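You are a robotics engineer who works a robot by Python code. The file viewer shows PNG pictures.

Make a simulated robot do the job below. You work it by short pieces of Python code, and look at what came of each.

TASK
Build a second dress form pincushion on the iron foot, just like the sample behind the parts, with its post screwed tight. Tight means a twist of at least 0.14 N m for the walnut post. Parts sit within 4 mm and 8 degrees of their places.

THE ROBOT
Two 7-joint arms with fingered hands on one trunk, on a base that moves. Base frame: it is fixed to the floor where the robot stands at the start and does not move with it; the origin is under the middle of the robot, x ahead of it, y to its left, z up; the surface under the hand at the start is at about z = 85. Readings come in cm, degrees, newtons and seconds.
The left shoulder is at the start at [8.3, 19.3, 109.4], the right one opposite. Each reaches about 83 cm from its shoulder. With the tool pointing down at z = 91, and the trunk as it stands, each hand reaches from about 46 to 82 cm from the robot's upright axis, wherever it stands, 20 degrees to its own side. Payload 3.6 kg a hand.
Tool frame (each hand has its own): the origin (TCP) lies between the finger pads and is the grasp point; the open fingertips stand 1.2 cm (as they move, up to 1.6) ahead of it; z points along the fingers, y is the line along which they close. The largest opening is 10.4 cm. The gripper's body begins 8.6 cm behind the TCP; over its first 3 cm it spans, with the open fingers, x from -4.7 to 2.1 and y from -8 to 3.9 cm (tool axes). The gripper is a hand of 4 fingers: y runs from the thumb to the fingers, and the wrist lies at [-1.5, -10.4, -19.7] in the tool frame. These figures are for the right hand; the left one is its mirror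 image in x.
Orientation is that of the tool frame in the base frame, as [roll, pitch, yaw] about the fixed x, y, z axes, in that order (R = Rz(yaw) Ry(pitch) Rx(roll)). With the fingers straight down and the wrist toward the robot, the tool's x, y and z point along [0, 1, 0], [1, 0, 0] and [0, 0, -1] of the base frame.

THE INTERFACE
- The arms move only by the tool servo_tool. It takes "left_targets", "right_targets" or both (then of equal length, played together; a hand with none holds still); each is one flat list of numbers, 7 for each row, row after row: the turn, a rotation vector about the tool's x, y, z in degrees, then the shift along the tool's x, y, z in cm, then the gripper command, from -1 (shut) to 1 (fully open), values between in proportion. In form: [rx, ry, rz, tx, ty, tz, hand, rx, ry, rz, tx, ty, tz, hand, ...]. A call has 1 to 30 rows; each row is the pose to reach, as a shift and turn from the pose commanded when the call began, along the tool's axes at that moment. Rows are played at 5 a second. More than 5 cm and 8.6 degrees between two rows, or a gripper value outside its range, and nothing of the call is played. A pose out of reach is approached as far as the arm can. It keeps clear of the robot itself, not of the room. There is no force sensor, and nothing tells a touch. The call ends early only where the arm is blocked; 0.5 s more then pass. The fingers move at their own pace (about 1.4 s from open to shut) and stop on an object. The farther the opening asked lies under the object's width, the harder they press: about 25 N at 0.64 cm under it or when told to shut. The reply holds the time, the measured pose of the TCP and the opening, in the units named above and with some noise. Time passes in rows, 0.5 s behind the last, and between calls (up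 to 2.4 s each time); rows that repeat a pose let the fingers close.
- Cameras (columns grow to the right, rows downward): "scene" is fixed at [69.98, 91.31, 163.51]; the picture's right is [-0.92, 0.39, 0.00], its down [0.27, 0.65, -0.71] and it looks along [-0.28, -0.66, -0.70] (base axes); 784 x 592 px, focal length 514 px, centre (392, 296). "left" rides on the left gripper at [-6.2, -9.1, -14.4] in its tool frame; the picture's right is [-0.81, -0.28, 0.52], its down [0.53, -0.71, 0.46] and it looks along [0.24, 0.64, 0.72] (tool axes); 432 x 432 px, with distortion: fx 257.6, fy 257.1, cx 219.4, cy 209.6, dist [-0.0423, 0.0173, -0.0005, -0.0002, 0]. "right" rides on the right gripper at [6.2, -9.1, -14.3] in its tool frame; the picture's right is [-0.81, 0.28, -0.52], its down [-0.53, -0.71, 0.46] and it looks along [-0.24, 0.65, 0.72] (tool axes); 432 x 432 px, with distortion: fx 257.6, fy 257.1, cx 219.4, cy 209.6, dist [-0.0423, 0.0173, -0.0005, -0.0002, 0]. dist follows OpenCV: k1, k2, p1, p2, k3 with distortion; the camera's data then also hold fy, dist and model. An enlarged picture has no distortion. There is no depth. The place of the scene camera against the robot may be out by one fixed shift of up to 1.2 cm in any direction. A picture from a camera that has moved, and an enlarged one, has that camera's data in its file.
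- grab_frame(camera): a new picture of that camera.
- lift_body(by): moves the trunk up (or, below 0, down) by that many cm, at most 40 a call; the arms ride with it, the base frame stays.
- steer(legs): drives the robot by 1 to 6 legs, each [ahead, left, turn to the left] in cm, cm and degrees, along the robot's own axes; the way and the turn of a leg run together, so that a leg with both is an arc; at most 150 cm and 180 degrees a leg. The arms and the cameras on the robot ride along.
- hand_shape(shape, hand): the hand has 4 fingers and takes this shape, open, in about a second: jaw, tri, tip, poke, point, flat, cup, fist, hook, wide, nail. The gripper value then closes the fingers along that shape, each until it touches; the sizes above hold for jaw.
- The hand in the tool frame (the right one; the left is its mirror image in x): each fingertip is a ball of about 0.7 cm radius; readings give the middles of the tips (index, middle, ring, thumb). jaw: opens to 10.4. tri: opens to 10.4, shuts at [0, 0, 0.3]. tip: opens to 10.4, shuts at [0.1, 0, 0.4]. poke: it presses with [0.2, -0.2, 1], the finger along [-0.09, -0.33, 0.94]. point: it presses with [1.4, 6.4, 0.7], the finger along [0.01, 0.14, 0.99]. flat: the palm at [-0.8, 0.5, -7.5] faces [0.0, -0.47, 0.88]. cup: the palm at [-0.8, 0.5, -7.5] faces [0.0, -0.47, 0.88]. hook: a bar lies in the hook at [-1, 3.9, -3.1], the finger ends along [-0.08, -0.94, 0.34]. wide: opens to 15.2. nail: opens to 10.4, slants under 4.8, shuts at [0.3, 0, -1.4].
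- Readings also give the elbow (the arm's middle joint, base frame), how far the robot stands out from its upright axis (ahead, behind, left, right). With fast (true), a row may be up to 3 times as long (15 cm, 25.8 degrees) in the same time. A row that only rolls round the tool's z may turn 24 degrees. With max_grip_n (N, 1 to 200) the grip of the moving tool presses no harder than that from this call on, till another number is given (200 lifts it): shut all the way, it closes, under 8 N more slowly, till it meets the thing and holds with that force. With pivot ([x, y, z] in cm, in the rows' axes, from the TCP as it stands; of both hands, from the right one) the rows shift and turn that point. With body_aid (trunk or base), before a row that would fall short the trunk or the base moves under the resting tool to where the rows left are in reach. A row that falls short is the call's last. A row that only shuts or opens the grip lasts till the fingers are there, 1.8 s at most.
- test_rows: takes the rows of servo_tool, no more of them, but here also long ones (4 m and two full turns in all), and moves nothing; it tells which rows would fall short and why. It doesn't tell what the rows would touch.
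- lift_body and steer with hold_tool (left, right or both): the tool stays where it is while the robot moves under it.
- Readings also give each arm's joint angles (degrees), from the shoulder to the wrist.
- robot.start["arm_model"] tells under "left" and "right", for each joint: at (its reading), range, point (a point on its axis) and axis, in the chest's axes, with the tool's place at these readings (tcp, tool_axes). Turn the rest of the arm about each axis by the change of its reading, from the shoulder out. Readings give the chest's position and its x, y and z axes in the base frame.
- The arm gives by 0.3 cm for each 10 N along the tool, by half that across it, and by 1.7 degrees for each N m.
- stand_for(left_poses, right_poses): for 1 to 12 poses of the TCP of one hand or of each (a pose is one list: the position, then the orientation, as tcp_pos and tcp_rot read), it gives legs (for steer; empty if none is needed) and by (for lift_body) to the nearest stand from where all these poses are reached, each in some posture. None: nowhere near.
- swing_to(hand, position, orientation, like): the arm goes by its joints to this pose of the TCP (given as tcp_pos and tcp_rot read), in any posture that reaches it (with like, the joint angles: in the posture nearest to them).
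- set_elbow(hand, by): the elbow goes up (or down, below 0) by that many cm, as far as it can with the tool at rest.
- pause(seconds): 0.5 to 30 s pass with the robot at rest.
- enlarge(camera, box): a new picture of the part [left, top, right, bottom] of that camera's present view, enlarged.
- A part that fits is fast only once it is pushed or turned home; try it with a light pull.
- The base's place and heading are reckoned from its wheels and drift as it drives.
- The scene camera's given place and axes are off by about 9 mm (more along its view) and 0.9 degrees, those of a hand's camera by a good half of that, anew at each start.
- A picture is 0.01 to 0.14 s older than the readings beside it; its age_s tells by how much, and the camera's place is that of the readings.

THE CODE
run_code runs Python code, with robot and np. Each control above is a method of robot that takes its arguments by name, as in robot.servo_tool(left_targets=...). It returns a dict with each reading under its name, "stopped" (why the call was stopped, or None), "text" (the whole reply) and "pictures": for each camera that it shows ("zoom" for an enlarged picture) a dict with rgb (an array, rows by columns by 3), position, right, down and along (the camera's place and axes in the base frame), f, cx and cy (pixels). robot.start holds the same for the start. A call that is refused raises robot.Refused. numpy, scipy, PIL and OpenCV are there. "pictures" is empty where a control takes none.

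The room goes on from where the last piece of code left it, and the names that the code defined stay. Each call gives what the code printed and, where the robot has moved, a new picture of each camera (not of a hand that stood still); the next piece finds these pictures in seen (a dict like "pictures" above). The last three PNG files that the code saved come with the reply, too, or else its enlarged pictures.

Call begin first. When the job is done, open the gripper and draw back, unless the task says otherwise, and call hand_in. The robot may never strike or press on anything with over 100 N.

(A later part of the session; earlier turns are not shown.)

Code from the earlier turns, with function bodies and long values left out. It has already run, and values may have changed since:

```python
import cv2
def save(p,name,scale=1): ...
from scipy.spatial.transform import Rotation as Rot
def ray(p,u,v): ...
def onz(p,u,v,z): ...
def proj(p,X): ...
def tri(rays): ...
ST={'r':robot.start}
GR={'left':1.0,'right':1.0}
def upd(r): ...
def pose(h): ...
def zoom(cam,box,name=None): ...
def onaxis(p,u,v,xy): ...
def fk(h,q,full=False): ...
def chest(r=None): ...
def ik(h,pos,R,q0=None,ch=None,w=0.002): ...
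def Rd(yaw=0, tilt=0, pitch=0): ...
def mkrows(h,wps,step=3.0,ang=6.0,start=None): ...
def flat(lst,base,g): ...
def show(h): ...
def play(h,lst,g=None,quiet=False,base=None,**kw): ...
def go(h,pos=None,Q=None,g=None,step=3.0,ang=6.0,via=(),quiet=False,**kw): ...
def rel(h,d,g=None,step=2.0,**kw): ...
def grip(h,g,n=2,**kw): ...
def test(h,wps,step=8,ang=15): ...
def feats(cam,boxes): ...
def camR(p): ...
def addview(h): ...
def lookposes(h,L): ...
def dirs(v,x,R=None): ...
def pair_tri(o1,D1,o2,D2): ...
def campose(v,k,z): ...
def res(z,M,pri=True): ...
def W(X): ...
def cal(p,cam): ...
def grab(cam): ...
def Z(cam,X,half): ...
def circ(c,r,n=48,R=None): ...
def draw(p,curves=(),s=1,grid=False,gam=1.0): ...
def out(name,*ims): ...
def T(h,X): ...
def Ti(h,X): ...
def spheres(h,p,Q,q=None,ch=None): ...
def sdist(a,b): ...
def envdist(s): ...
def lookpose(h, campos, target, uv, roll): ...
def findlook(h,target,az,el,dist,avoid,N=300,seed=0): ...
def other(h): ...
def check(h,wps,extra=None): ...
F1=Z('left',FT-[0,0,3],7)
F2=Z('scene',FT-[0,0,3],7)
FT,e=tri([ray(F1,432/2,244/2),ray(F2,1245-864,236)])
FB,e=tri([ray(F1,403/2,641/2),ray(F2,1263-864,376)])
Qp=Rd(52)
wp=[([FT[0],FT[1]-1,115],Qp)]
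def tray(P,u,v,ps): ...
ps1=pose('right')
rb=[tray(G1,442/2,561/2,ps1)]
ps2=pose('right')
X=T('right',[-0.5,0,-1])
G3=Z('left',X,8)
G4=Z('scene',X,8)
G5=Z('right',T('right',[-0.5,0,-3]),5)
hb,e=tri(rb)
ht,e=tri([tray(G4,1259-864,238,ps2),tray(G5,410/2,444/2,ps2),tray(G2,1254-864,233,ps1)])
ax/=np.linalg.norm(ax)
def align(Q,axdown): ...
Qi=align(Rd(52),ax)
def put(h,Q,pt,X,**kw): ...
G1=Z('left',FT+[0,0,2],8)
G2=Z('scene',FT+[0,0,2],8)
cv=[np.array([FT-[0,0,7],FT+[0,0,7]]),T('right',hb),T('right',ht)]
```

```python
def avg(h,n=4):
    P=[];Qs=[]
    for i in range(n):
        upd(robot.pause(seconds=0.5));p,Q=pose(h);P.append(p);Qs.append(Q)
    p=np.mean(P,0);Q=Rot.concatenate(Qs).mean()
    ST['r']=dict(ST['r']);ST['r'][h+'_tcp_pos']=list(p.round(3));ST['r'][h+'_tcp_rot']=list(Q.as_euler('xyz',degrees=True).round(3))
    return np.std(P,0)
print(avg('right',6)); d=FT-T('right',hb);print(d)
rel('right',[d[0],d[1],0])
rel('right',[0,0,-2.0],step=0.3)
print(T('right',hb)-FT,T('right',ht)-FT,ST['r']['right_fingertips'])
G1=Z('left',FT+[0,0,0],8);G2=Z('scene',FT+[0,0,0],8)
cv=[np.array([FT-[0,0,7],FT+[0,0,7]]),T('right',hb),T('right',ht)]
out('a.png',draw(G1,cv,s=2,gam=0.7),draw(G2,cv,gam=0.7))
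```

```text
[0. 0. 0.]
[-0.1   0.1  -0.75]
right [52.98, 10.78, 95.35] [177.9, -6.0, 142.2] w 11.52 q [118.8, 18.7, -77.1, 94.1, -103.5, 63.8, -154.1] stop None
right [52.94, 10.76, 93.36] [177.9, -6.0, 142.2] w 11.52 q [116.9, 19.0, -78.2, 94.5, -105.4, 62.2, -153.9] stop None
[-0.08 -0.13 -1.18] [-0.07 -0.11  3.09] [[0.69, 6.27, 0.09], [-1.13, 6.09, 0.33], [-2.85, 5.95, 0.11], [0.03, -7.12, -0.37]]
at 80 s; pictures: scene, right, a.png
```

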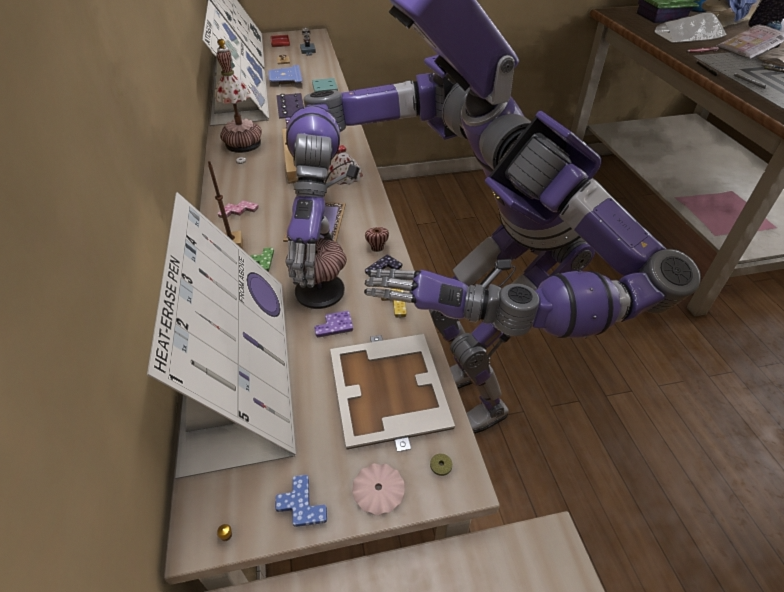

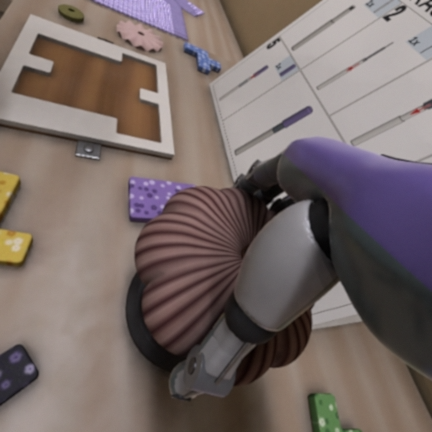

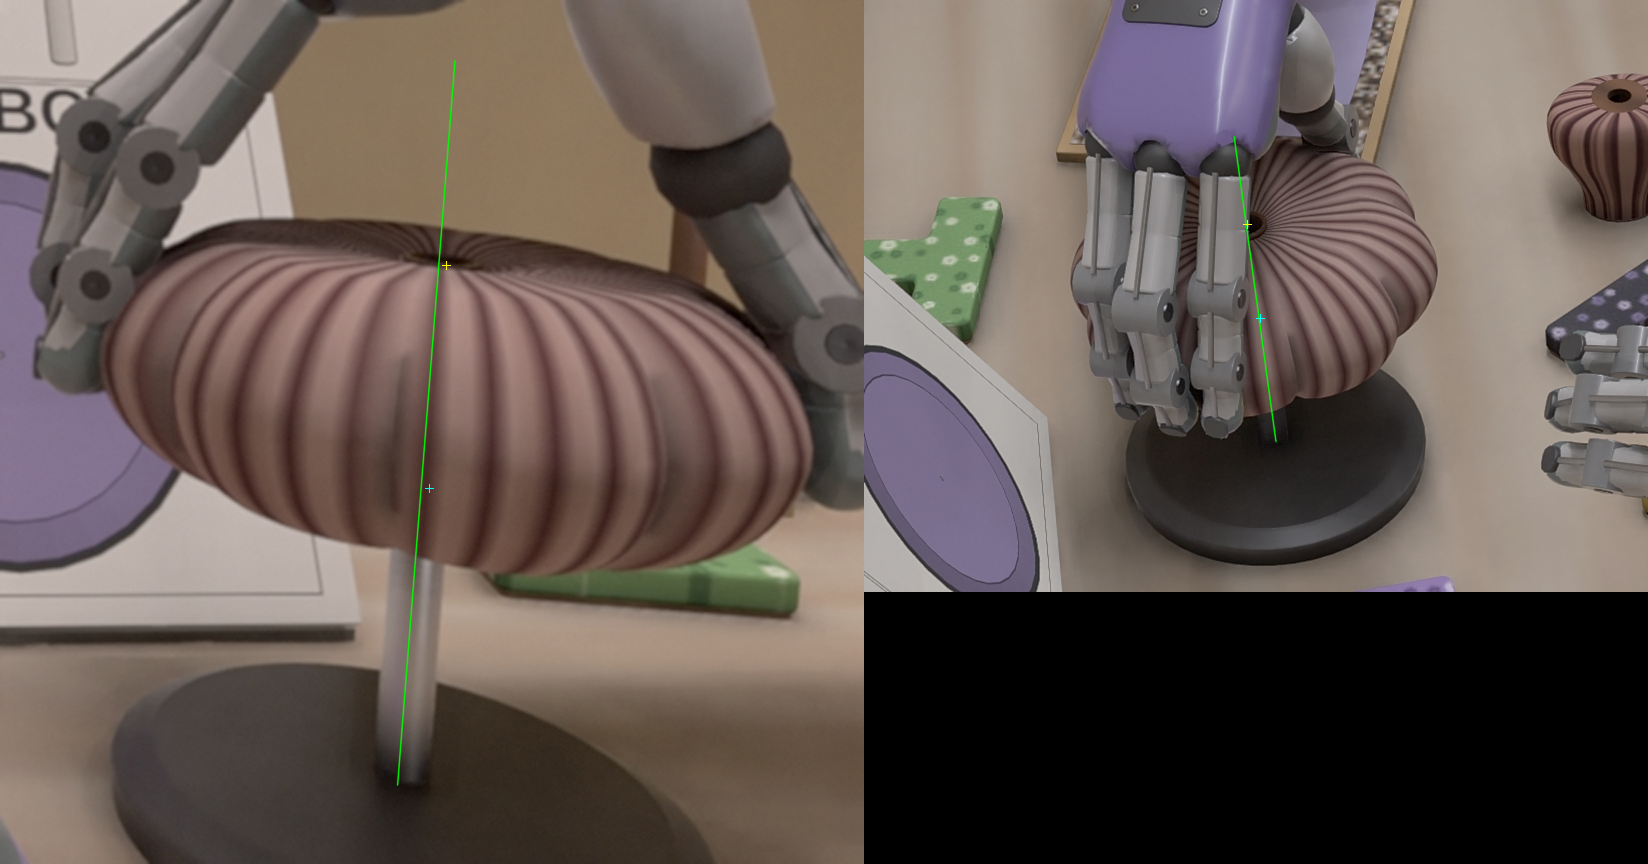

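```python
def view2(cam,X,half,cv=(),gam=0.7,name='a.png'):
    A=Z(cam,X,half);B=Z('scene',X,half); out(name,draw(A,cv,s=2,gam=gam),draw(B,cv,gam=gam)); return A,B
rel('right',[0,0,-1.5],step=0.3); print(T('right',hb)-FT,ST['r']['right_fingertips'])
if T('right',hb)[2]-FT[2]<-2.5:
    rel('right',[0,0,-2.5],step=0.4); print(T('right',hb)-FT,ST['r']['right_fingertips'])
cv=[np.array([FT-[0,0,7],FT+[0,0,7]]),T('right',hb),T('right',ht)]
G1,G2=view2('left',FT-[0,0,3],8,cv)
```

```text
right [52.97, 10.78, 91.88] [177.9, -6.0, 142.2] w 11.52 q [115.4, 19.2, -79.1, 94.7, -106.9, 60.9, -153.8] stop None
[-0.05 -0.11 -2.66] [[0.69, 6.27, 0.09], [-1.09, 6.36, 0.33], [-2.79, 5.94, 0.07], [0.03, -7.02, -0.39]]
right [52.92, 11.0, 89.41] [178.0, -6.5, 142.2] w 11.51 q [113.0, 19.3, -80.3, 94.3, -108.7, 58.8, -154.1] stop None
[-0.11  0.12 -5.14] [[0.69, 6.27, 0.09], [-1.09, 6.36, 0.33], [-2.79, 5.94, 0.07], [0.03, -7.02, -0.39]]
at 83 s; pictures: scene, right, a.png
```

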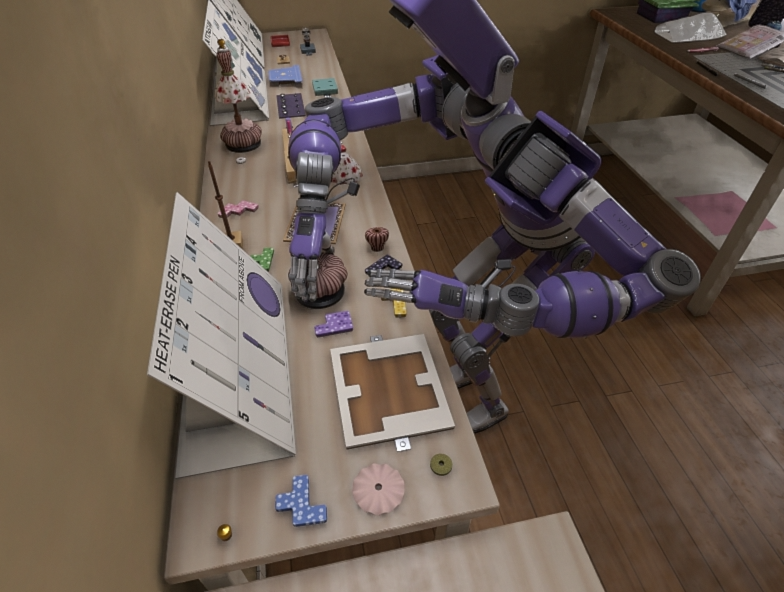

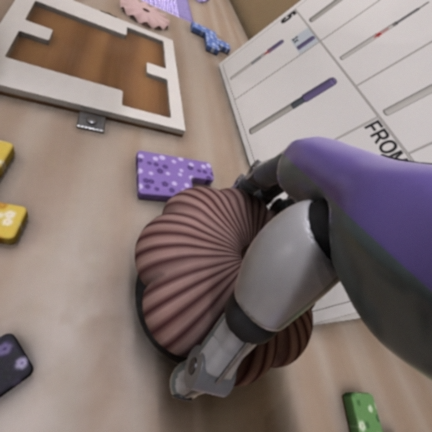

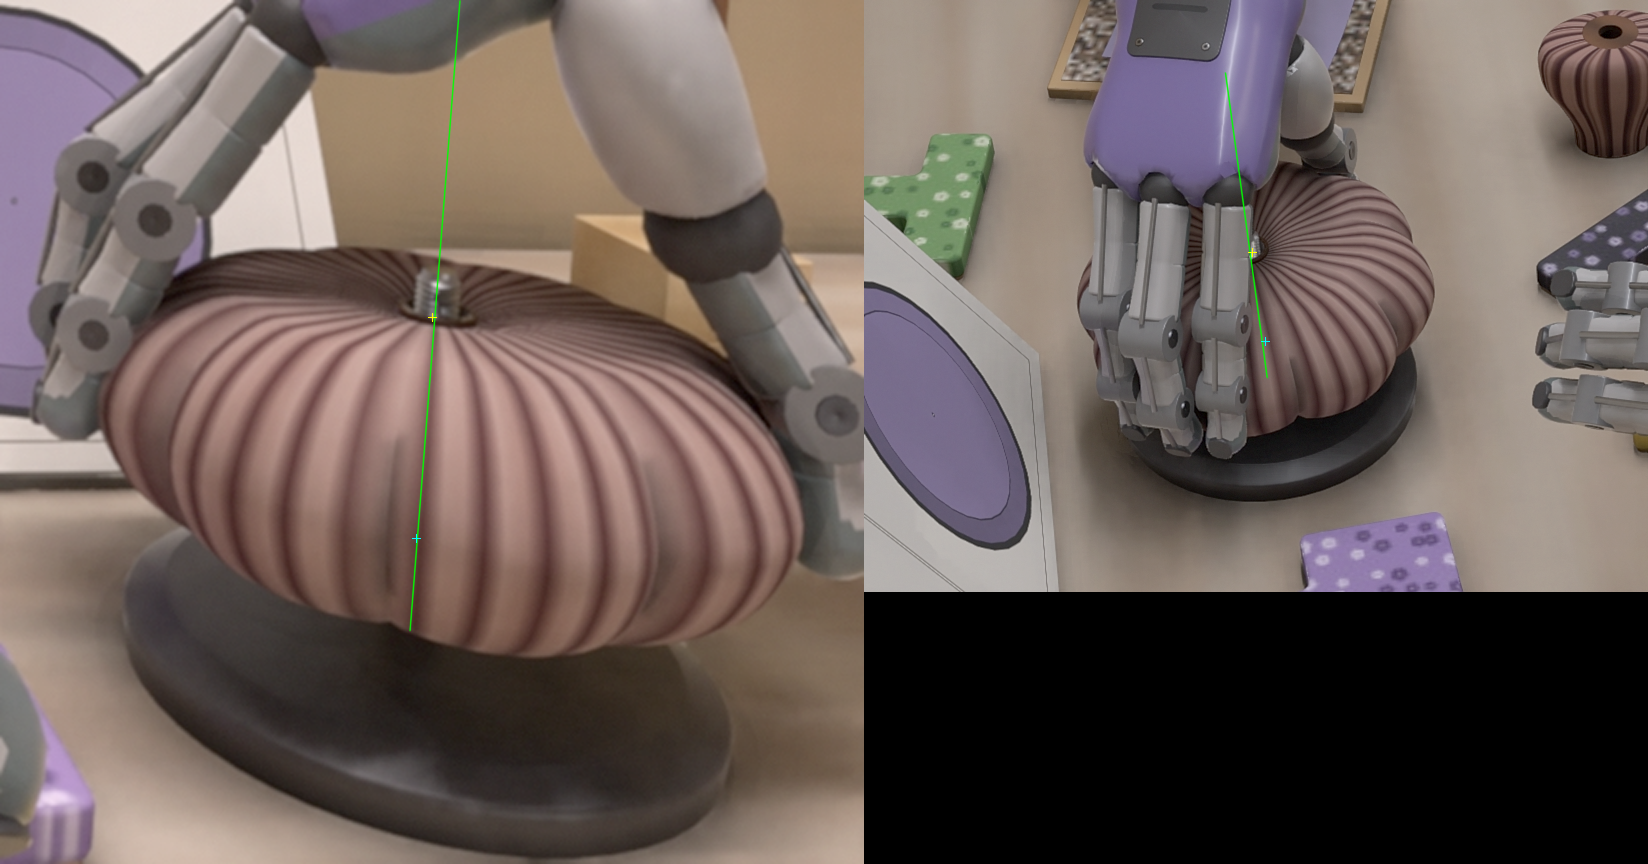

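```python
rel('right',[0,0,-1.75],step=0.3); print(T('right',hb)-FT,ST['r']['right_fingertips'])
grip('right',1.0,n=3)
rel('right',[0,0,12],step=1.5)
cv=[FT,FT-[0,0,2.5]]
G1,G2=view2('left',FT-[0,0,3],8,cv)
```

```text
right [52.92, 10.84, 87.86] [177.8, -6.0, 142.2] w 11.61 q [112.8, 19.5, -82.4, 94.4, -109.8, 56.7, -153.4] stop None
[-0.09 -0.04 -6.68] [[0.69, 6.27, 0.17], [-1.08, 6.11, 0.32], [-2.79, 5.94, 0.07], [0.09, -7.0, -0.38]]
w 15.18 [[0.71, 8.17, -1.4], [-1.13, 8.34, -1.33], [-2.76, 8.43, -1.69], [0.04, -8.54, -1.75]] None
right [52.86, 10.98, 99.69] [178.1, -6.4, 142.3] w 15.19 q [123.8, 17.8, -75.0, 92.0, -98.3, 67.1, -154.7] stop None
at 89 s; pictures: scene, right, a.png
```

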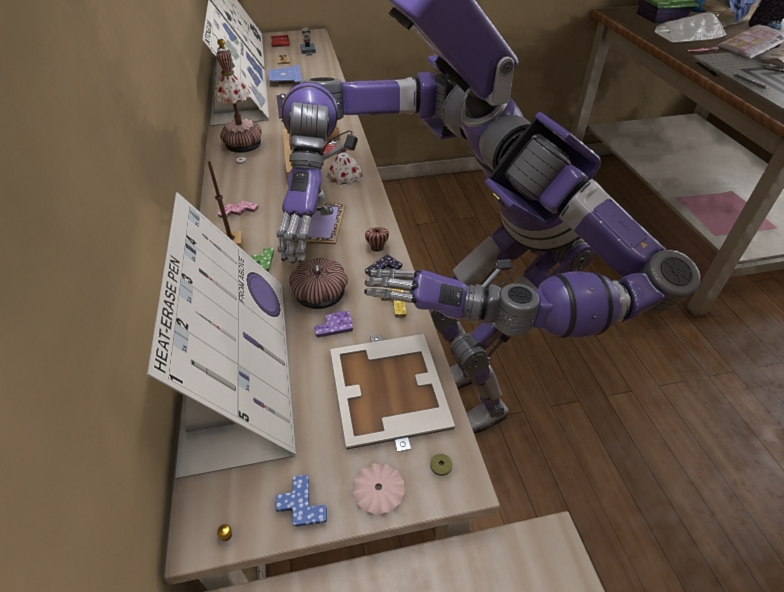

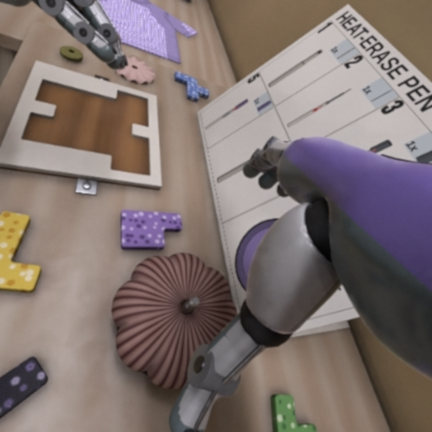

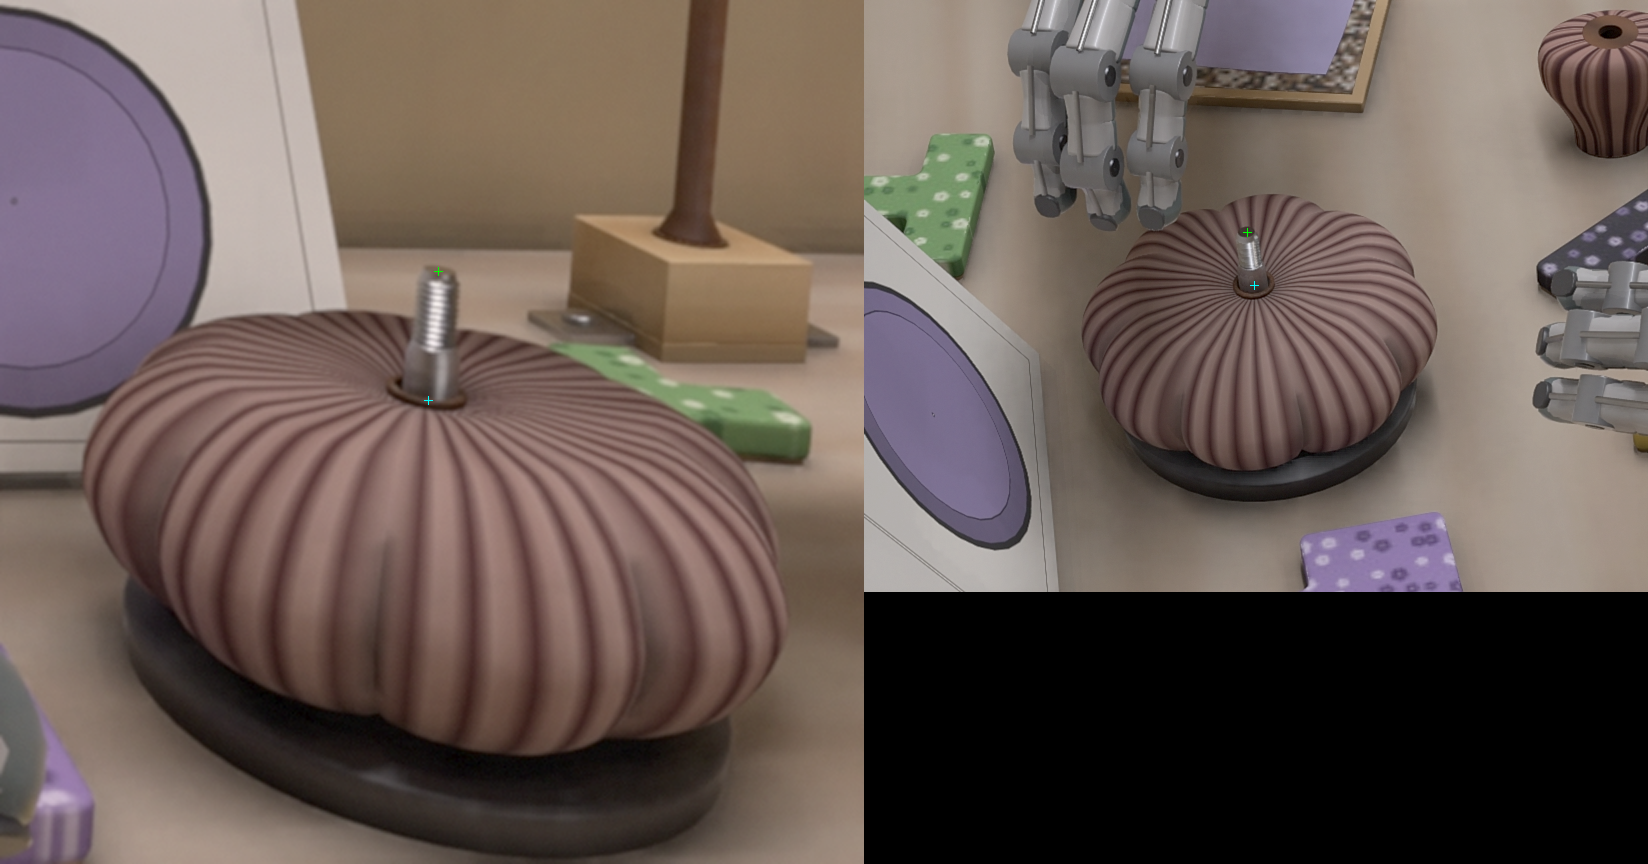

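```python
go('right',[48,-12,108],Rd(20,20));upd(robot.hand_shape(shape='jaw',hand='right'));GR['right']=1
wp=[([44,34,110],None),([52,48,108],Rd(0,-10))]
check('left',wp);test('left',wp)
r=go('left',*wp[1],via=wp[:1])
FR=np.array([58,57,86.]);BE=np.array([47.2,57,86]);KN=np.array([81.2,55,86.5])
for yaw in (-20,10,40): test('left',[([58,57,100],Rd(yaw)),([58,57,86.3],Rd(yaw))])
```

```text
right [48.04, -12.17, 107.96] [179.8, -20.2, 110.2] w 15.19 q [126.0, 58.7, -62.2, 116.3, -85.4, 76.3, -132.8] stop None
env 9.9 other 37.2 extra 99.0 ikerr 0.00 margin 7 [141.  79. -79.  78.  96. -82.   3.]
6 every row is in reach
left fingertips at the last pose, as now bent (base frame): [[57.8, 47.3, 107.8], [57.9, 49.0, 107.4], [58.0, 50.7, 107.5], [46.1, 47.9, 107.8]]
left [52.11, 47.91, 107.88] [179.9, 9.7, 90.1] w 10.36 q [131.2, 78.3, -66.5, 78.1, 93.3, -84.1, 4.1] stop None
4 every row is in reach
left fingertips at the last pose, as now bent (base frame): [[63.1, 54.4, 86.1], [63.8, 56.0, 86.0], [64.5, 57.5, 86.4], [52.4, 59.0, 86.2]]
4 every row is in reach
left fingertips at the last pose, as now bent (base frame): [[63.7, 57.4, 86.1], [63.5, 59.1, 86.0], [63.3, 60.8, 86.4], [52.1, 56.0, 86.2]]
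5 every row is in reach
left fingertips at the last pose, as now bent (base frame): [[62.7, 60.2, 86.1], [61.7, 61.6, 86.0], [60.7, 63.0, 86.4], [53.4, 53.2, 86.2]]
at 96 s; pictures: scene, right, left
```

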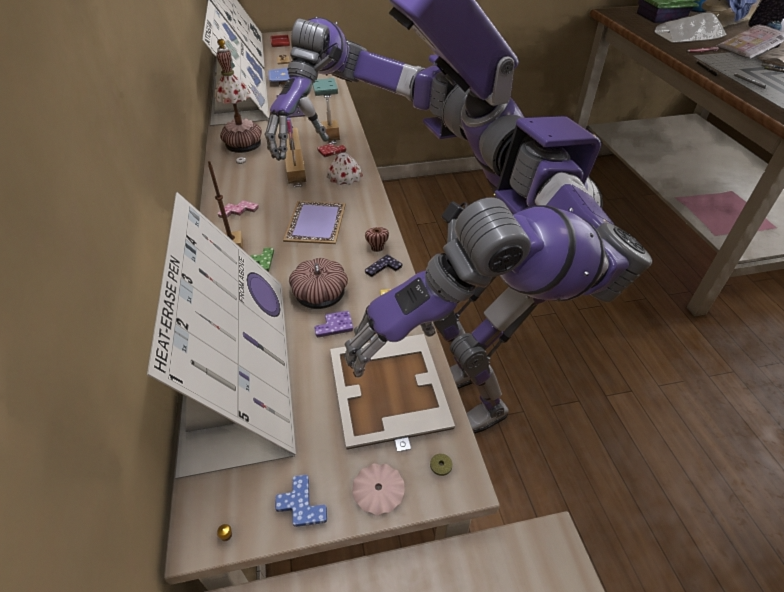

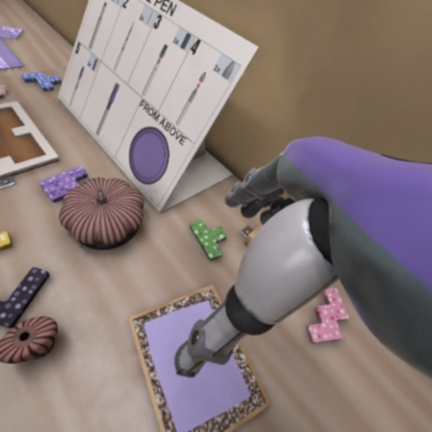

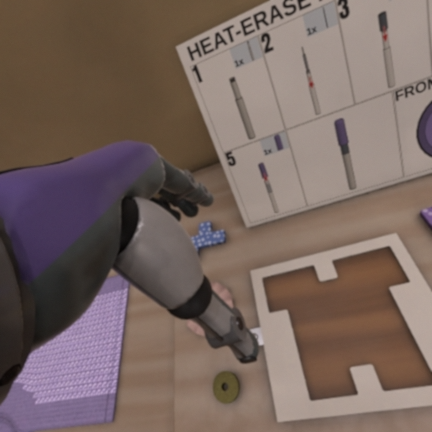

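```python
av=spheres('right',*pose('right'),ST['r']['right_joint angles'])
LK=findlook('left',FR,(160,230),(20,32),(28,36),av,N=400)
wp=[(LK[0][1]+[0,0,5],LK[0][2]),(LK[0][1],LK[0][2])]
check('left',wp);_=test('left',wp)
```

```text
9.7 [47.87 58.98 98.83] [160.08 -40.32  73.01] [130.13 108.26 -92.49 102.21  89.06 -29.51 -45.78] [190.83  31.46  32.   314.02 220.24]
9.6 [38.92 63.6  98.31] [157.57 -26.32 110.79] [134.95 118.07 -93.03 114.3   48.78 -47.74  14.54] [195.37  31.48  35.12 355.8  128.39]
9.5 [39.12 64.44 97.1 ] [174.01 -42.02  87.28] [126.08 114.92 -88.2  110.62  56.79 -46.66 -11.85] [190.84  28.54  35.31 281.84  97.57]
9.0 [41.2  62.34 96.38] [164.37 -25.66  98.11] [128.82 113.54 -90.38 108.1   63.62 -43.65  -0.14] [194.22  31.72  34.21 304.71 146.67]
9.0 [53.78 53.5  99.4 ] [144.11 -35.85 107.85] [118.61  95.45 -89.19 116.21  14.43 -49.38  45.05] [224.92  31.62  28.12 349.09 296.05]
env 9.7 other 53.1 extra 99.0 ikerr 0.00 margin 35 [124. 108. -88. 102.  91. -27. -46.]
5 every row is in reach
left fingertips at the last pose, as now bent (base frame): [[52.7, 55.9, 99.8], [53.2, 57.1, 100.9], [53.4, 58.1, 102.3], [43.0, 62.0, 97.2]]
at 96 s; pictures: scene
```

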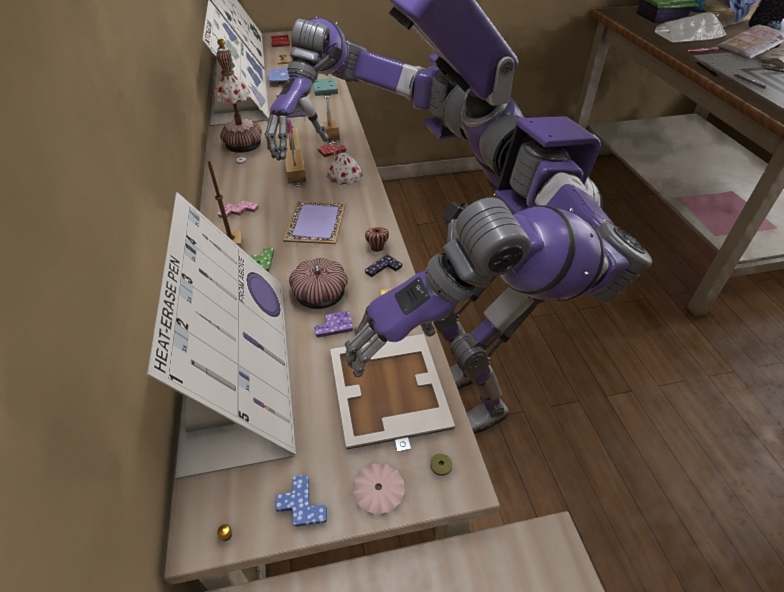

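```python
go('left',LK[0][1]-[0,0,2],LK[0][2],via=wp[:1]);upd(robot.pause(seconds=0.5))
H1,H2=view2('left',FR,5,gam=0.9)
H3,H4=view2('left',BE,3,gam=0.9,name='b.png')
H5,H6=view2('left',KN,3,gam=0.9,name='c.png')
```

```text
left [47.89, 58.88, 97.05] [160.2, -40.2, 72.8] w 10.36 q [121.6, 108.3, -89.6, 102.5, 90.6, -23.9, -45.7] stop None
at 99 s; pictures: scene, left, a.png, b.png, c.png
```

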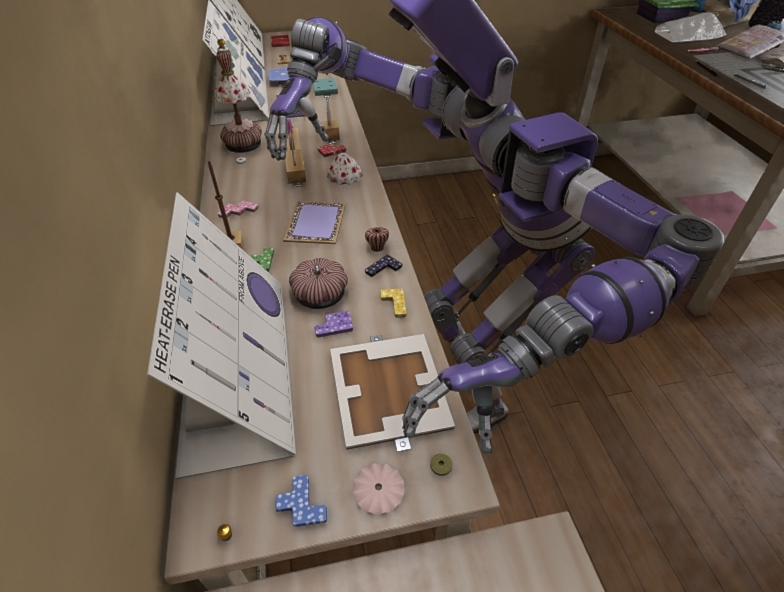

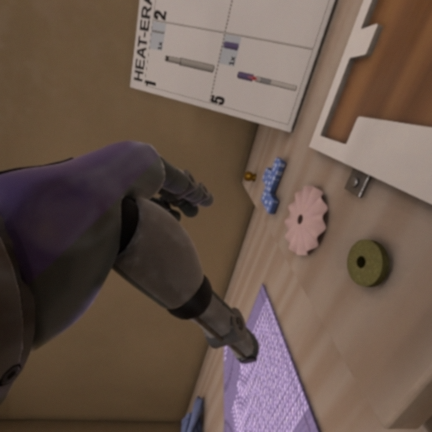

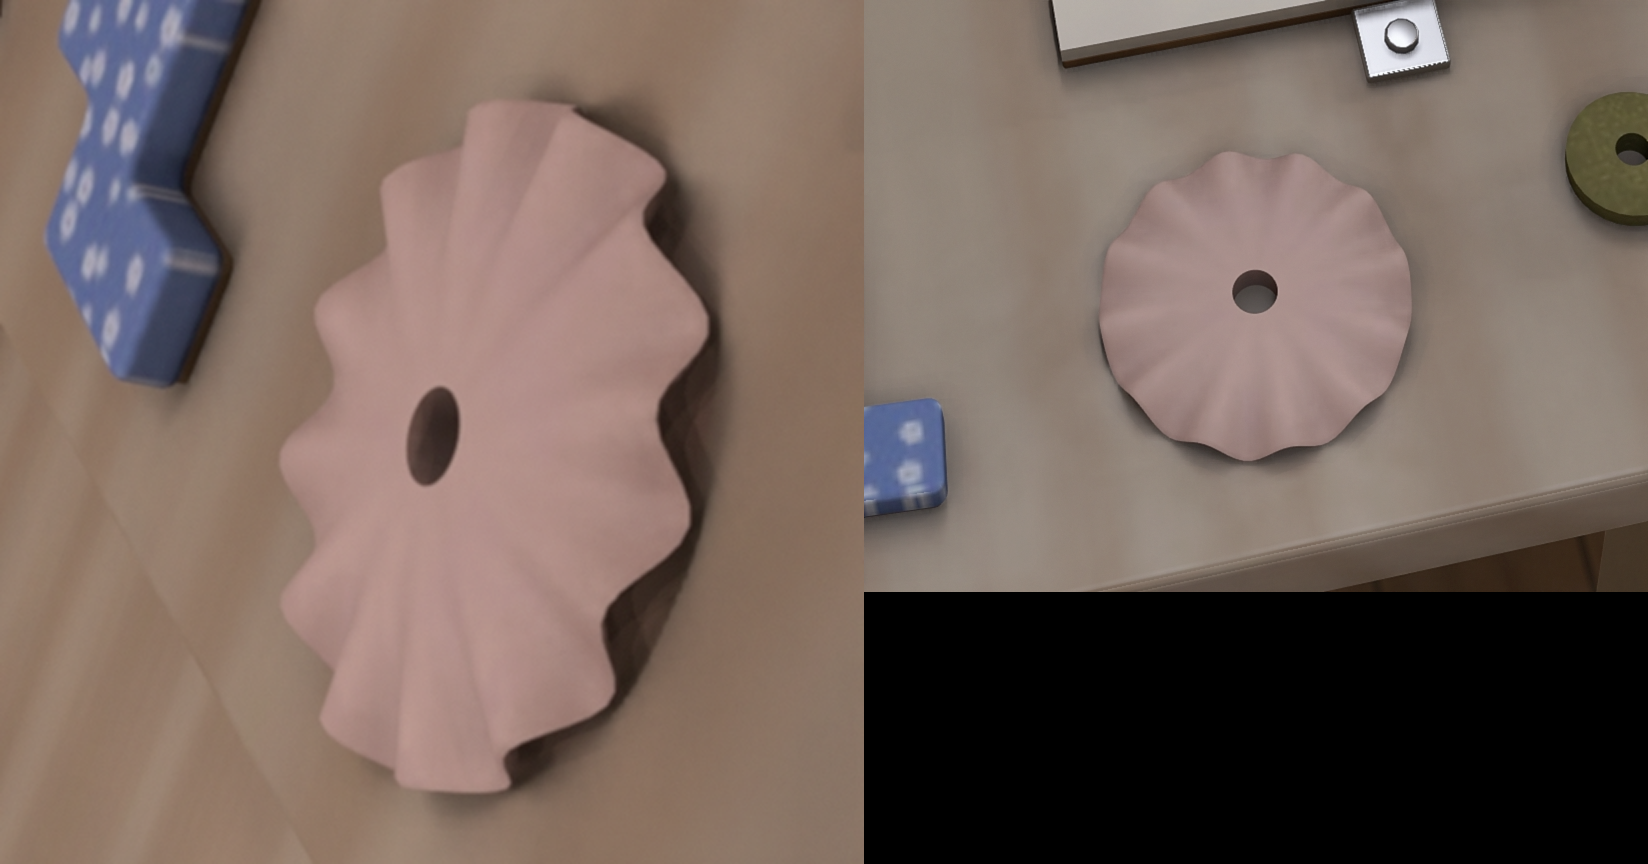

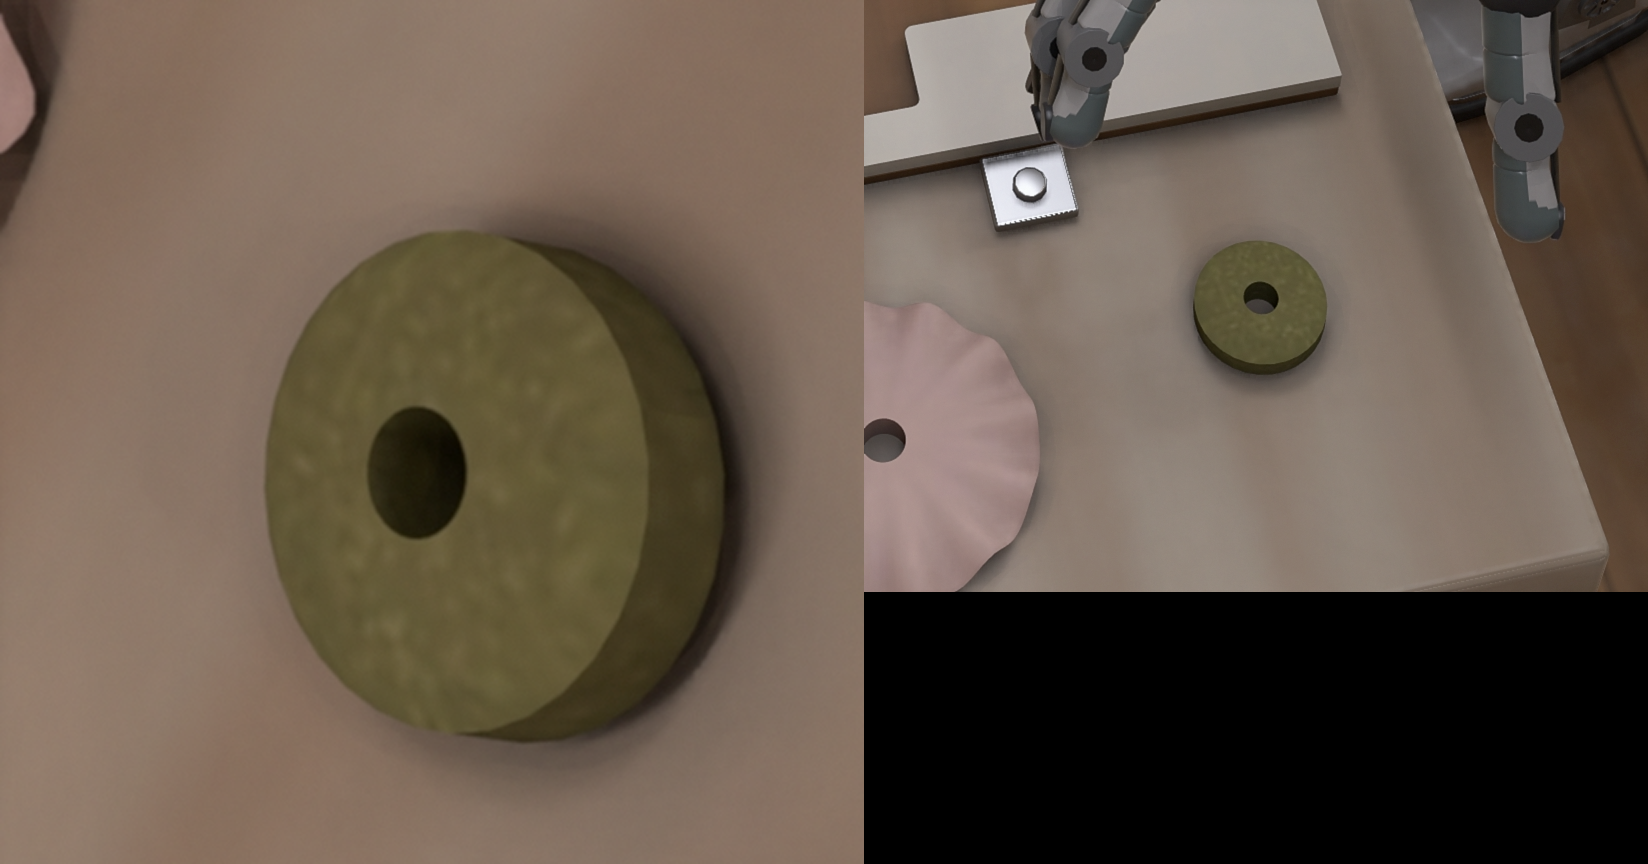

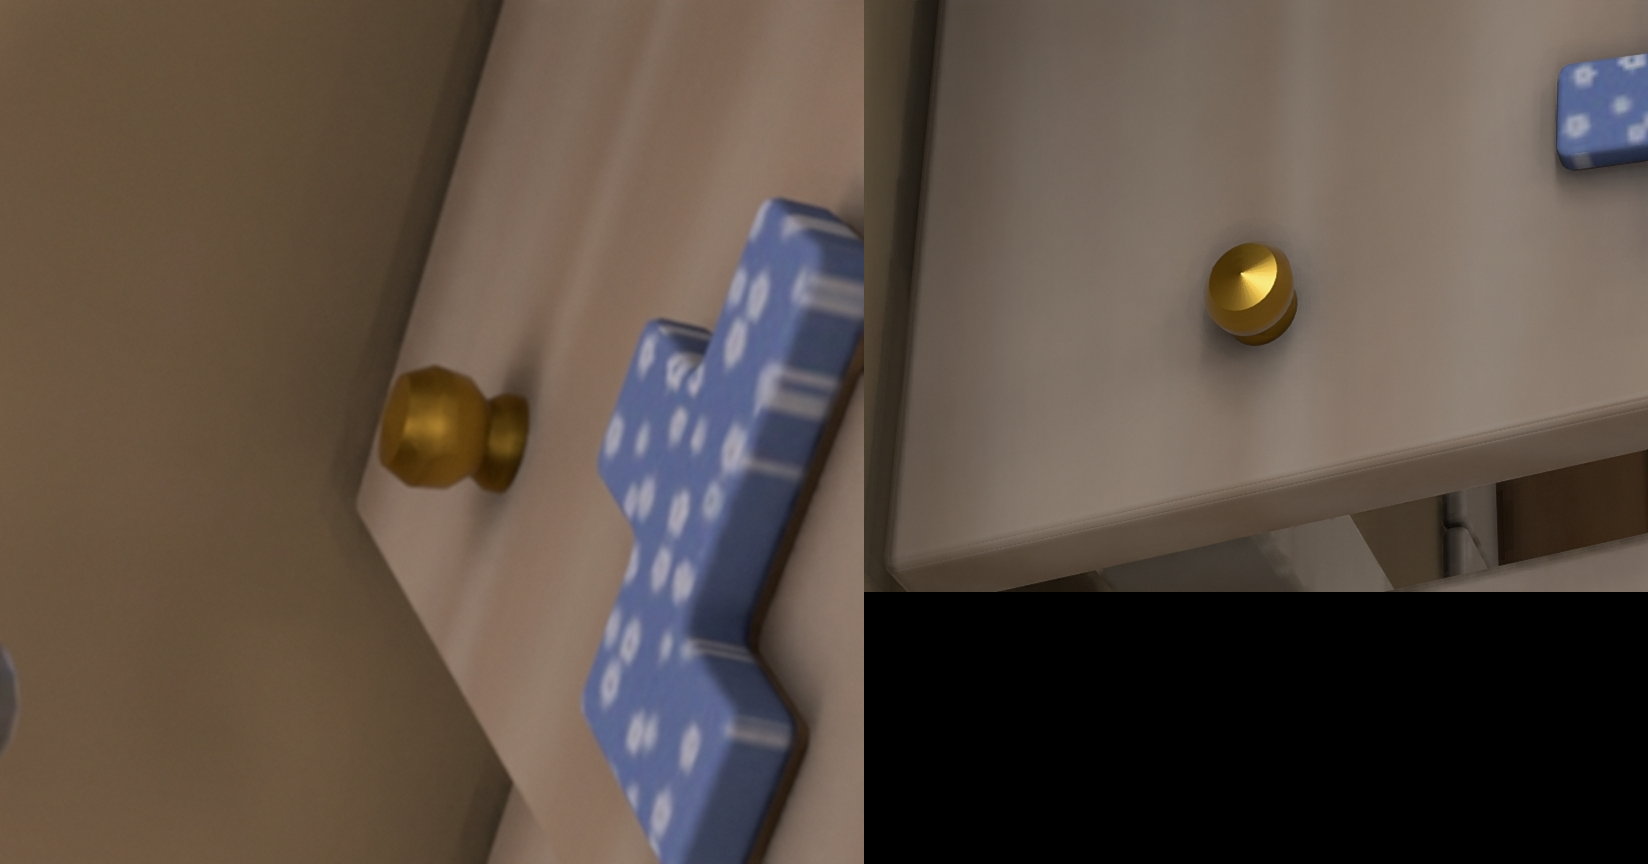

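```python
FR,e=tri([ray(H1,433/2,436/2),ray(H2,1255-864,291.5)]);print('frill',FR,e)
BE,e=tri([ray(H3,417/2,472/2),ray(H4,1261-864,298)]);print('belt',BE,e)
KN,e=tri([ray(H5,385/2,420/2),ray(H6,1243-864,273)]);print('knob',KN,e)
def rz(P,u,v,c,r):
    # heights where the ray cuts the cylinder of radius r about c
    o,d=ray(P,u,v);a=d[:2]@d[:2];w=o[:2]-c[:2];b=w@d[:2];D=b*b-a*(w@w-r*r)
    return [round(float(o[2]+d[2]*(-b+s*np.sqrt(D))/a),2) for s in(-1,1)] if D>0 else None
def rad(P,u,v,c):
    X,t=onaxis(P,u,v,c);return round(float(np.linalg.norm(X[:2]-c[:2])),3),round(float(X[2]),2)
print('frill r',rad(H2,1100-864,310,FR),rad(H2,1411-864,295,FR),'hole',rad(H2,1232-864,292,FR),rad(H2,1278-864,292,FR))
print('belt r',rad(H3,460/2,230/2,BE),rad(H3,460/2,733/2,BE),'hole',rad(H3,417/2,406/2,BE),rad(H3,417/2,539/2,BE))
print('knob r',rad(H5,436/2,366/2,KN),rad(H5,425/2,488/2,KN),rad(H5,510/2,394/2,KN),rad(H5,500/2,492/2,KN))
print('frill rim z',[rz(H1,u/2,v/2,FR,3.85) for u,v in [(709,325),(657,420),(690,515),(279,463),(331,385)]])
print('belt rim z',[rz(H3,u/2,v/2,BE,1.71) for u,v in [(648,480),(724,480),(265,485)]])
```

```text
frill [57.95 56.96 86.  ] [0.08691135864539128, 0.08691135864537451]
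belt [47.1  57.22 86.11] [0.08050073748409772, 0.08050073748409663]
knob [81.25 54.85 87.36] [0.10248473082447661, 0.10248473082444619]
frill r (4.084, 86.57) (4.001, 86.37) hole (0.651, 86.22) (0.543, 86.07)
belt r (1.693, 86.06) (1.852, 85.7) hole (0.39, 86.14) (0.549, 86.04)
knob r (0.961, 86.66) (1.058, 86.37) (0.771, 85.29) (0.863, 85.07)
frill rim z [[85.06, 80.54], [85.64, 80.67], [85.07, 79.88], [89.63, 85.98], [89.27, 85.43]]
belt rim z [[85.82, 82.41], [85.22, 81.7], [88.67, 85.96]]
at 99 s; pictures: none, as the robot has not moved
```

```python
go('left',[56,57,100],Rd(10),via=[([50,58,102],None)])
TIPS={}
for sh in ['jaw','tri','tip','nail']:
    upd(robot.hand_shape(shape=sh,hand='left'));TIPS[sh]=[]
    print(sh)
    for g in [1,0.75,0.5,0.2,-0.1,-0.4,-0.6,-0.8,-1]:
        r=upd(robot.servo_tool(left_targets=[0,0,0,0,0,0,g]*2,max_grip_n=15));TIPS[sh].append((g,r['left_gripper_width'],r['left_fingertips']));print(TIPS[sh][-1])
upd(robot.hand_shape(shape='tri',hand='left'));GR['left']=1
```

```text
left [55.94, 57.08, 99.81] [-179.9, 0.3, 100.0] w 10.36 q [123.7, 74.8, -71.9, 64.6, 82.9, -70.6, -1.3] stop None
jaw
(1, 10.36, [[-0.63, 5.8, 0.32], [1.08, 5.88, 0.43], [2.82, 5.98, -0.01], [0.03, -5.88, 0.18]])
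(0.75, 9.14, [[-0.62, 5.28, 0.36], [1.15, 5.29, 0.42], [2.74, 5.29, -0.03], [0.03, -5.31, 0.29]])
(0.5, 7.71, [[-0.54, 4.65, 0.45], [1.09, 4.6, 0.45], [2.69, 4.71, -0.07], [0.0, -4.51, 0.29]])
(0.2, 6.33, [[-0.66, 3.94, 0.46], [1.15, 3.84, 0.45], [2.67, 3.86, -0.02], [0.04, -3.72, 0.27]])
(-0.1, 4.64, [[-0.62, 3.05, 0.41], [1.11, 3.05, 0.39], [2.74, 2.99, 0.09], [-0.05, -3.08, 0.3]])
(-0.4, 3.23, [[-0.56, 2.29, 0.31], [1.11, 2.21, 0.44], [2.7, 2.44, -0.01], [-0.03, -2.31, 0.36]])
(-0.6, 2.0, [[-0.67, 1.75, 0.44], [1.21, 1.77, 0.39], [2.71, 1.81, 0.04], [0.03, -1.78, 0.33]])
(-0.8, 1.16, [[-0.56, 0.98, 0.27], [1.08, 1.09, 0.36], [2.68, 1.31, -0.02], [0.05, -0.91, 0.12]])
(-1, 0.0, [[-0.59, 0.5, 0.32], [1.1, 0.19, 0.31], [2.67, 0.29, -0.04], [0.22, -0.29, 0.23]])
tri
(1, 9.57, [[-0.86, 5.96, 0.33], [0.95, 5.85, 0.45], [2.55, -0.65, -5.5], [0.04, -5.97, 0.06]])
(0.75, 9.07, [[-0.95, 5.01, 0.47], [0.91, 5.17, 0.41], [2.5, -0.68, -5.56], [-0.11, -4.87, 0.41]])
(0.5, 7.67, [[-0.86, 4.65, 0.53], [0.86, 4.56, 0.4], [2.47, -0.7, -5.52], [0.01, -4.62, 0.31]])
(0.2, 6.22, [[-0.75, 3.87, 0.38], [0.97, 3.91, 0.39], [2.47, -0.7, -5.52], [0.05, -3.91, 0.33]])
(-0.1, 4.65, [[-0.79, 3.14, 0.37], [0.93, 3.02, 0.4], [2.47, -0.7, -5.52], [0.0, -3.11, 0.42]])
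(-0.4, 3.2, [[-0.75, 2.28, 0.43], [0.85, 2.31, 0.44], [2.47, -0.7, -5.52], [0.06, -2.42, 0.3]])
(-0.6, 1.92, [[-0.79, 1.64, 0.42], [0.94, 1.61, 0.28], [2.55, -0.71, -5.69], [-0.03, -1.42, 0.16]])
(-0.8, 0.87, [[-0.82, 1.25, 0.46], [0.93, 1.19, 0.38], [2.55, -0.71, -5.69], [0.08, -1.16, 0.25]])
(-1, 0.0, [[-0.88, 0.15, 0.39], [0.93, 0.4, 0.35], [2.43, -0.73, -5.94], [0.01, -0.17, 0.09]])
tip
(1, 9.46, [[-0.04, 5.5, 0.27], [0.79, -0.4, -4.6], [2.48, -0.75, -5.52], [0.02, -5.84, 0.29]])
(0.75, 8.83, [[0.04, 5.04, 0.44], [0.79, -0.4, -4.6], [2.52, -0.64, -5.62], [0.02, -5.08, 0.21]])
(0.5, 7.77, [[-0.07, 4.56, 0.42], [0.79, -0.4, -4.6], [2.57, -0.71, -5.55], [0.0, -4.79, 0.29]])
(0.2, 6.42, [[0.03, 3.74, 0.42], [0.79, -0.4, -4.6], [2.57, -0.71, -5.55], [-0.03, -3.99, 0.29]])
(-0.1, 4.61, [[0.03, 3.0, 0.46], [0.79, -0.4, -4.6], [2.48, -0.67, -5.66], [0.0, -3.05, 0.26]])
(-0.4, 3.09, [[-0.02, 2.25, 0.4], [0.79, -0.4, -4.6], [2.48, -0.67, -5.66], [-0.06, -2.37, 0.32]])
(-0.6, 1.82, [[-0.15, 1.5, 0.35], [0.87, -0.49, -4.81], [2.48, -0.67, -5.66], [-0.06, -1.65, 0.24]])
(-0.8, 1.08, [[-0.08, 1.23, 0.38], [0.9, -0.49, -4.69], [2.59, -0.67, -5.49], [0.03, -1.24, 0.3]])
(-1, 0.02, [[-0.22, 0.39, 0.45], [0.86, -0.39, -4.99], [2.54, -0.68, -5.82], [0.01, -0.42, 0.32]])
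nail
(1, 9.71, [[0.03, 5.76, 0.2], [0.82, -0.44, -4.76], [2.48, -0.71, -5.62], [0.02, -6.01, 0.19]])
(0.75, 9.3, [[-0.03, 5.22, 0.38], [0.82, -0.44, -4.76], [2.48, -0.71, -5.62], [-0.01, -5.31, 0.24]])
(0.5, 7.51, [[-0.01, 4.43, 0.35], [0.89, -0.42, -4.71], [2.43, -0.74, -5.53], [0.0, -4.64, 0.23]])
(0.2, 6.23, [[-0.1, 3.78, -0.33], [0.89, -0.42, -4.71], [2.43, -0.74, -5.53], [0.03, -3.91, -0.35]])
(-0.1, 4.78, [[-0.14, 2.97, -1.36], [0.89, -0.42, -4.71], [2.43, -0.74, -5.53], [-0.11, -3.03, -1.43]])
(-0.4, 3.11, [[-0.21, 2.17, -1.42], [0.89, -0.42, -4.71], [2.43, -0.74, -5.53], [-0.2, -2.3, -1.51]])
(-0.6, 2.07, [[-0.24, 1.85, -1.39], [0.89, -0.42, -4.71], [2.43, -0.74, -5.53], [-0.15, -1.87, -1.46]])
(-0.8, 1.12, [[-0.36, 1.19, -1.46], [0.89, -0.42, -4.71], [2.52, -0.7, -5.63], [-0.34, -1.31, -1.47]])
(-1, 0.0, [[-0.4, 0.29, -1.38], [0.92, -0.4, -5.06], [2.51, -0.76, -5.91], [-0.27, -0.75, -1.48]])
at 148 s; pictures: scene, left
```

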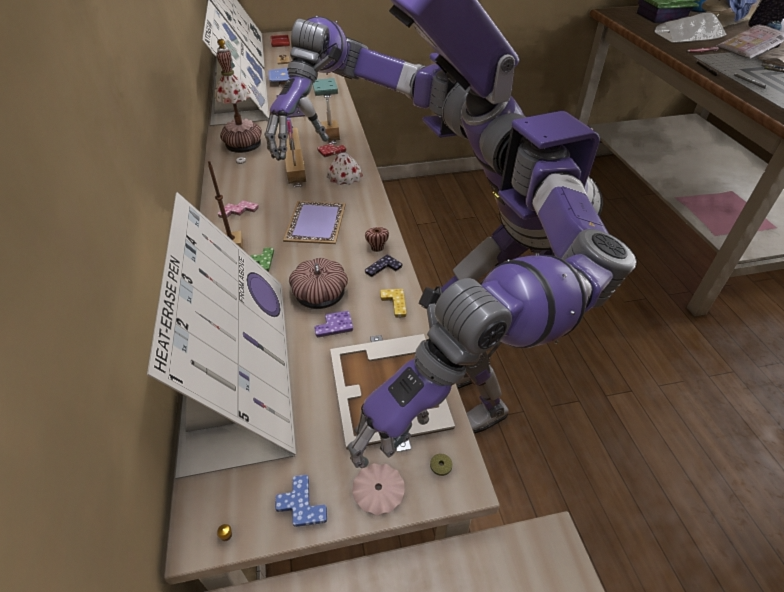

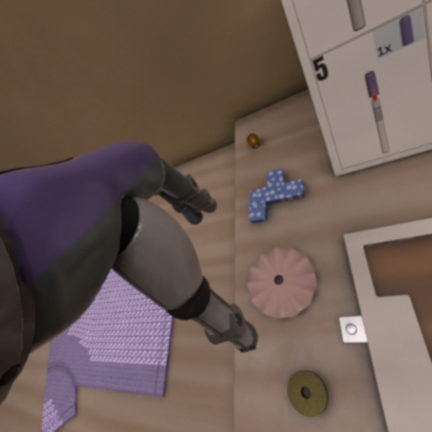

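```python
def blob(P,X,rcm,dark=True,show_=False):
    # centroid of the dark blob near the projection of X
    uv=proj(P,X);d=(np.array(X)-P['position'])@P['along'];R=int(rcm*P['f']/d)
    g=cv2.GaussianBlur(cv2.cvtColor(P['rgb'],cv2.COLOR_RGB2GRAY),(0,0),0.8)
    u0,v0=max(0,int(uv[0])-R),max(0,int(uv[1])-R);sub=g[v0:v0+2*R,u0:u0+2*R]
    t,m=cv2.threshold(sub,0,255,cv2.THRESH_BINARY_INV+cv2.THRESH_OTSU)
    cs,_=cv2.findContours(m,cv2.RETR_EXTERNAL,cv2.CHAIN_APPROX_NONE)
    cs=[c for c in cs if len(c)>15]
    c=min(cs,key=lambda c:np.linalg.norm(c.mean(0)[0]+[u0,v0]-uv)); el=cv2.fitEllipse(cv2.convexHull(c))
    return np.array(el[0])+[u0+.5,v0+.5],np.array(el[1])*d/P['f']
H7=Z('left',FR,5);uv,sz=blob(H7,FR,1.1);print(uv,sz)
FR,e=tri([ray(H1,433/2,436/2),ray(H7,*uv)]);print('frill',FR,e)
H8=Z('left',BE,3);uv,sz=blob(H8,BE,0.9);print(uv,sz)
BE,e=tri([ray(H3,417/2,472/2),ray(H8,*uv)]);print('belt',BE,e)
Qf=Rd(10)
go('left',[FR[0],FR[1],90],Qf,step=2)
go('left',[FR[0],FR[1],86.9],Qf,step=0.8)
cv=[circ([FR[0],FR[1],85.5],4.05),FR]+[T('left',t) for t in ST['r']['left_fingertips']]
G1,G2=view2('left',FR,7.5,cv)
```

```text
[210.63 209.34] [1.12 1.19]
frill [58.13 57.07 85.85] [0.012922740345694343, 0.012922740345697755]
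[207.96 204.92] [0.89 1.22]
belt [47.25 57.35 85.92] [0.007337231155210856, 0.007337231155195781]
left [58.23, 57.07, 90.11] [-180.0, 0.0, 99.8] w 9.73 q [113.2, 72.9, -77.5, 61.8, 87.1, -54.9, -1.8] stop None
left [58.09, 57.17, 86.69] [-180.0, 0.1, 100.4] w 9.73 q [108.7, 72.7, -77.9, 61.8, 87.7, -50.2, -1.2] stop None
at 154 s; pictures: scene, left, a.png
```

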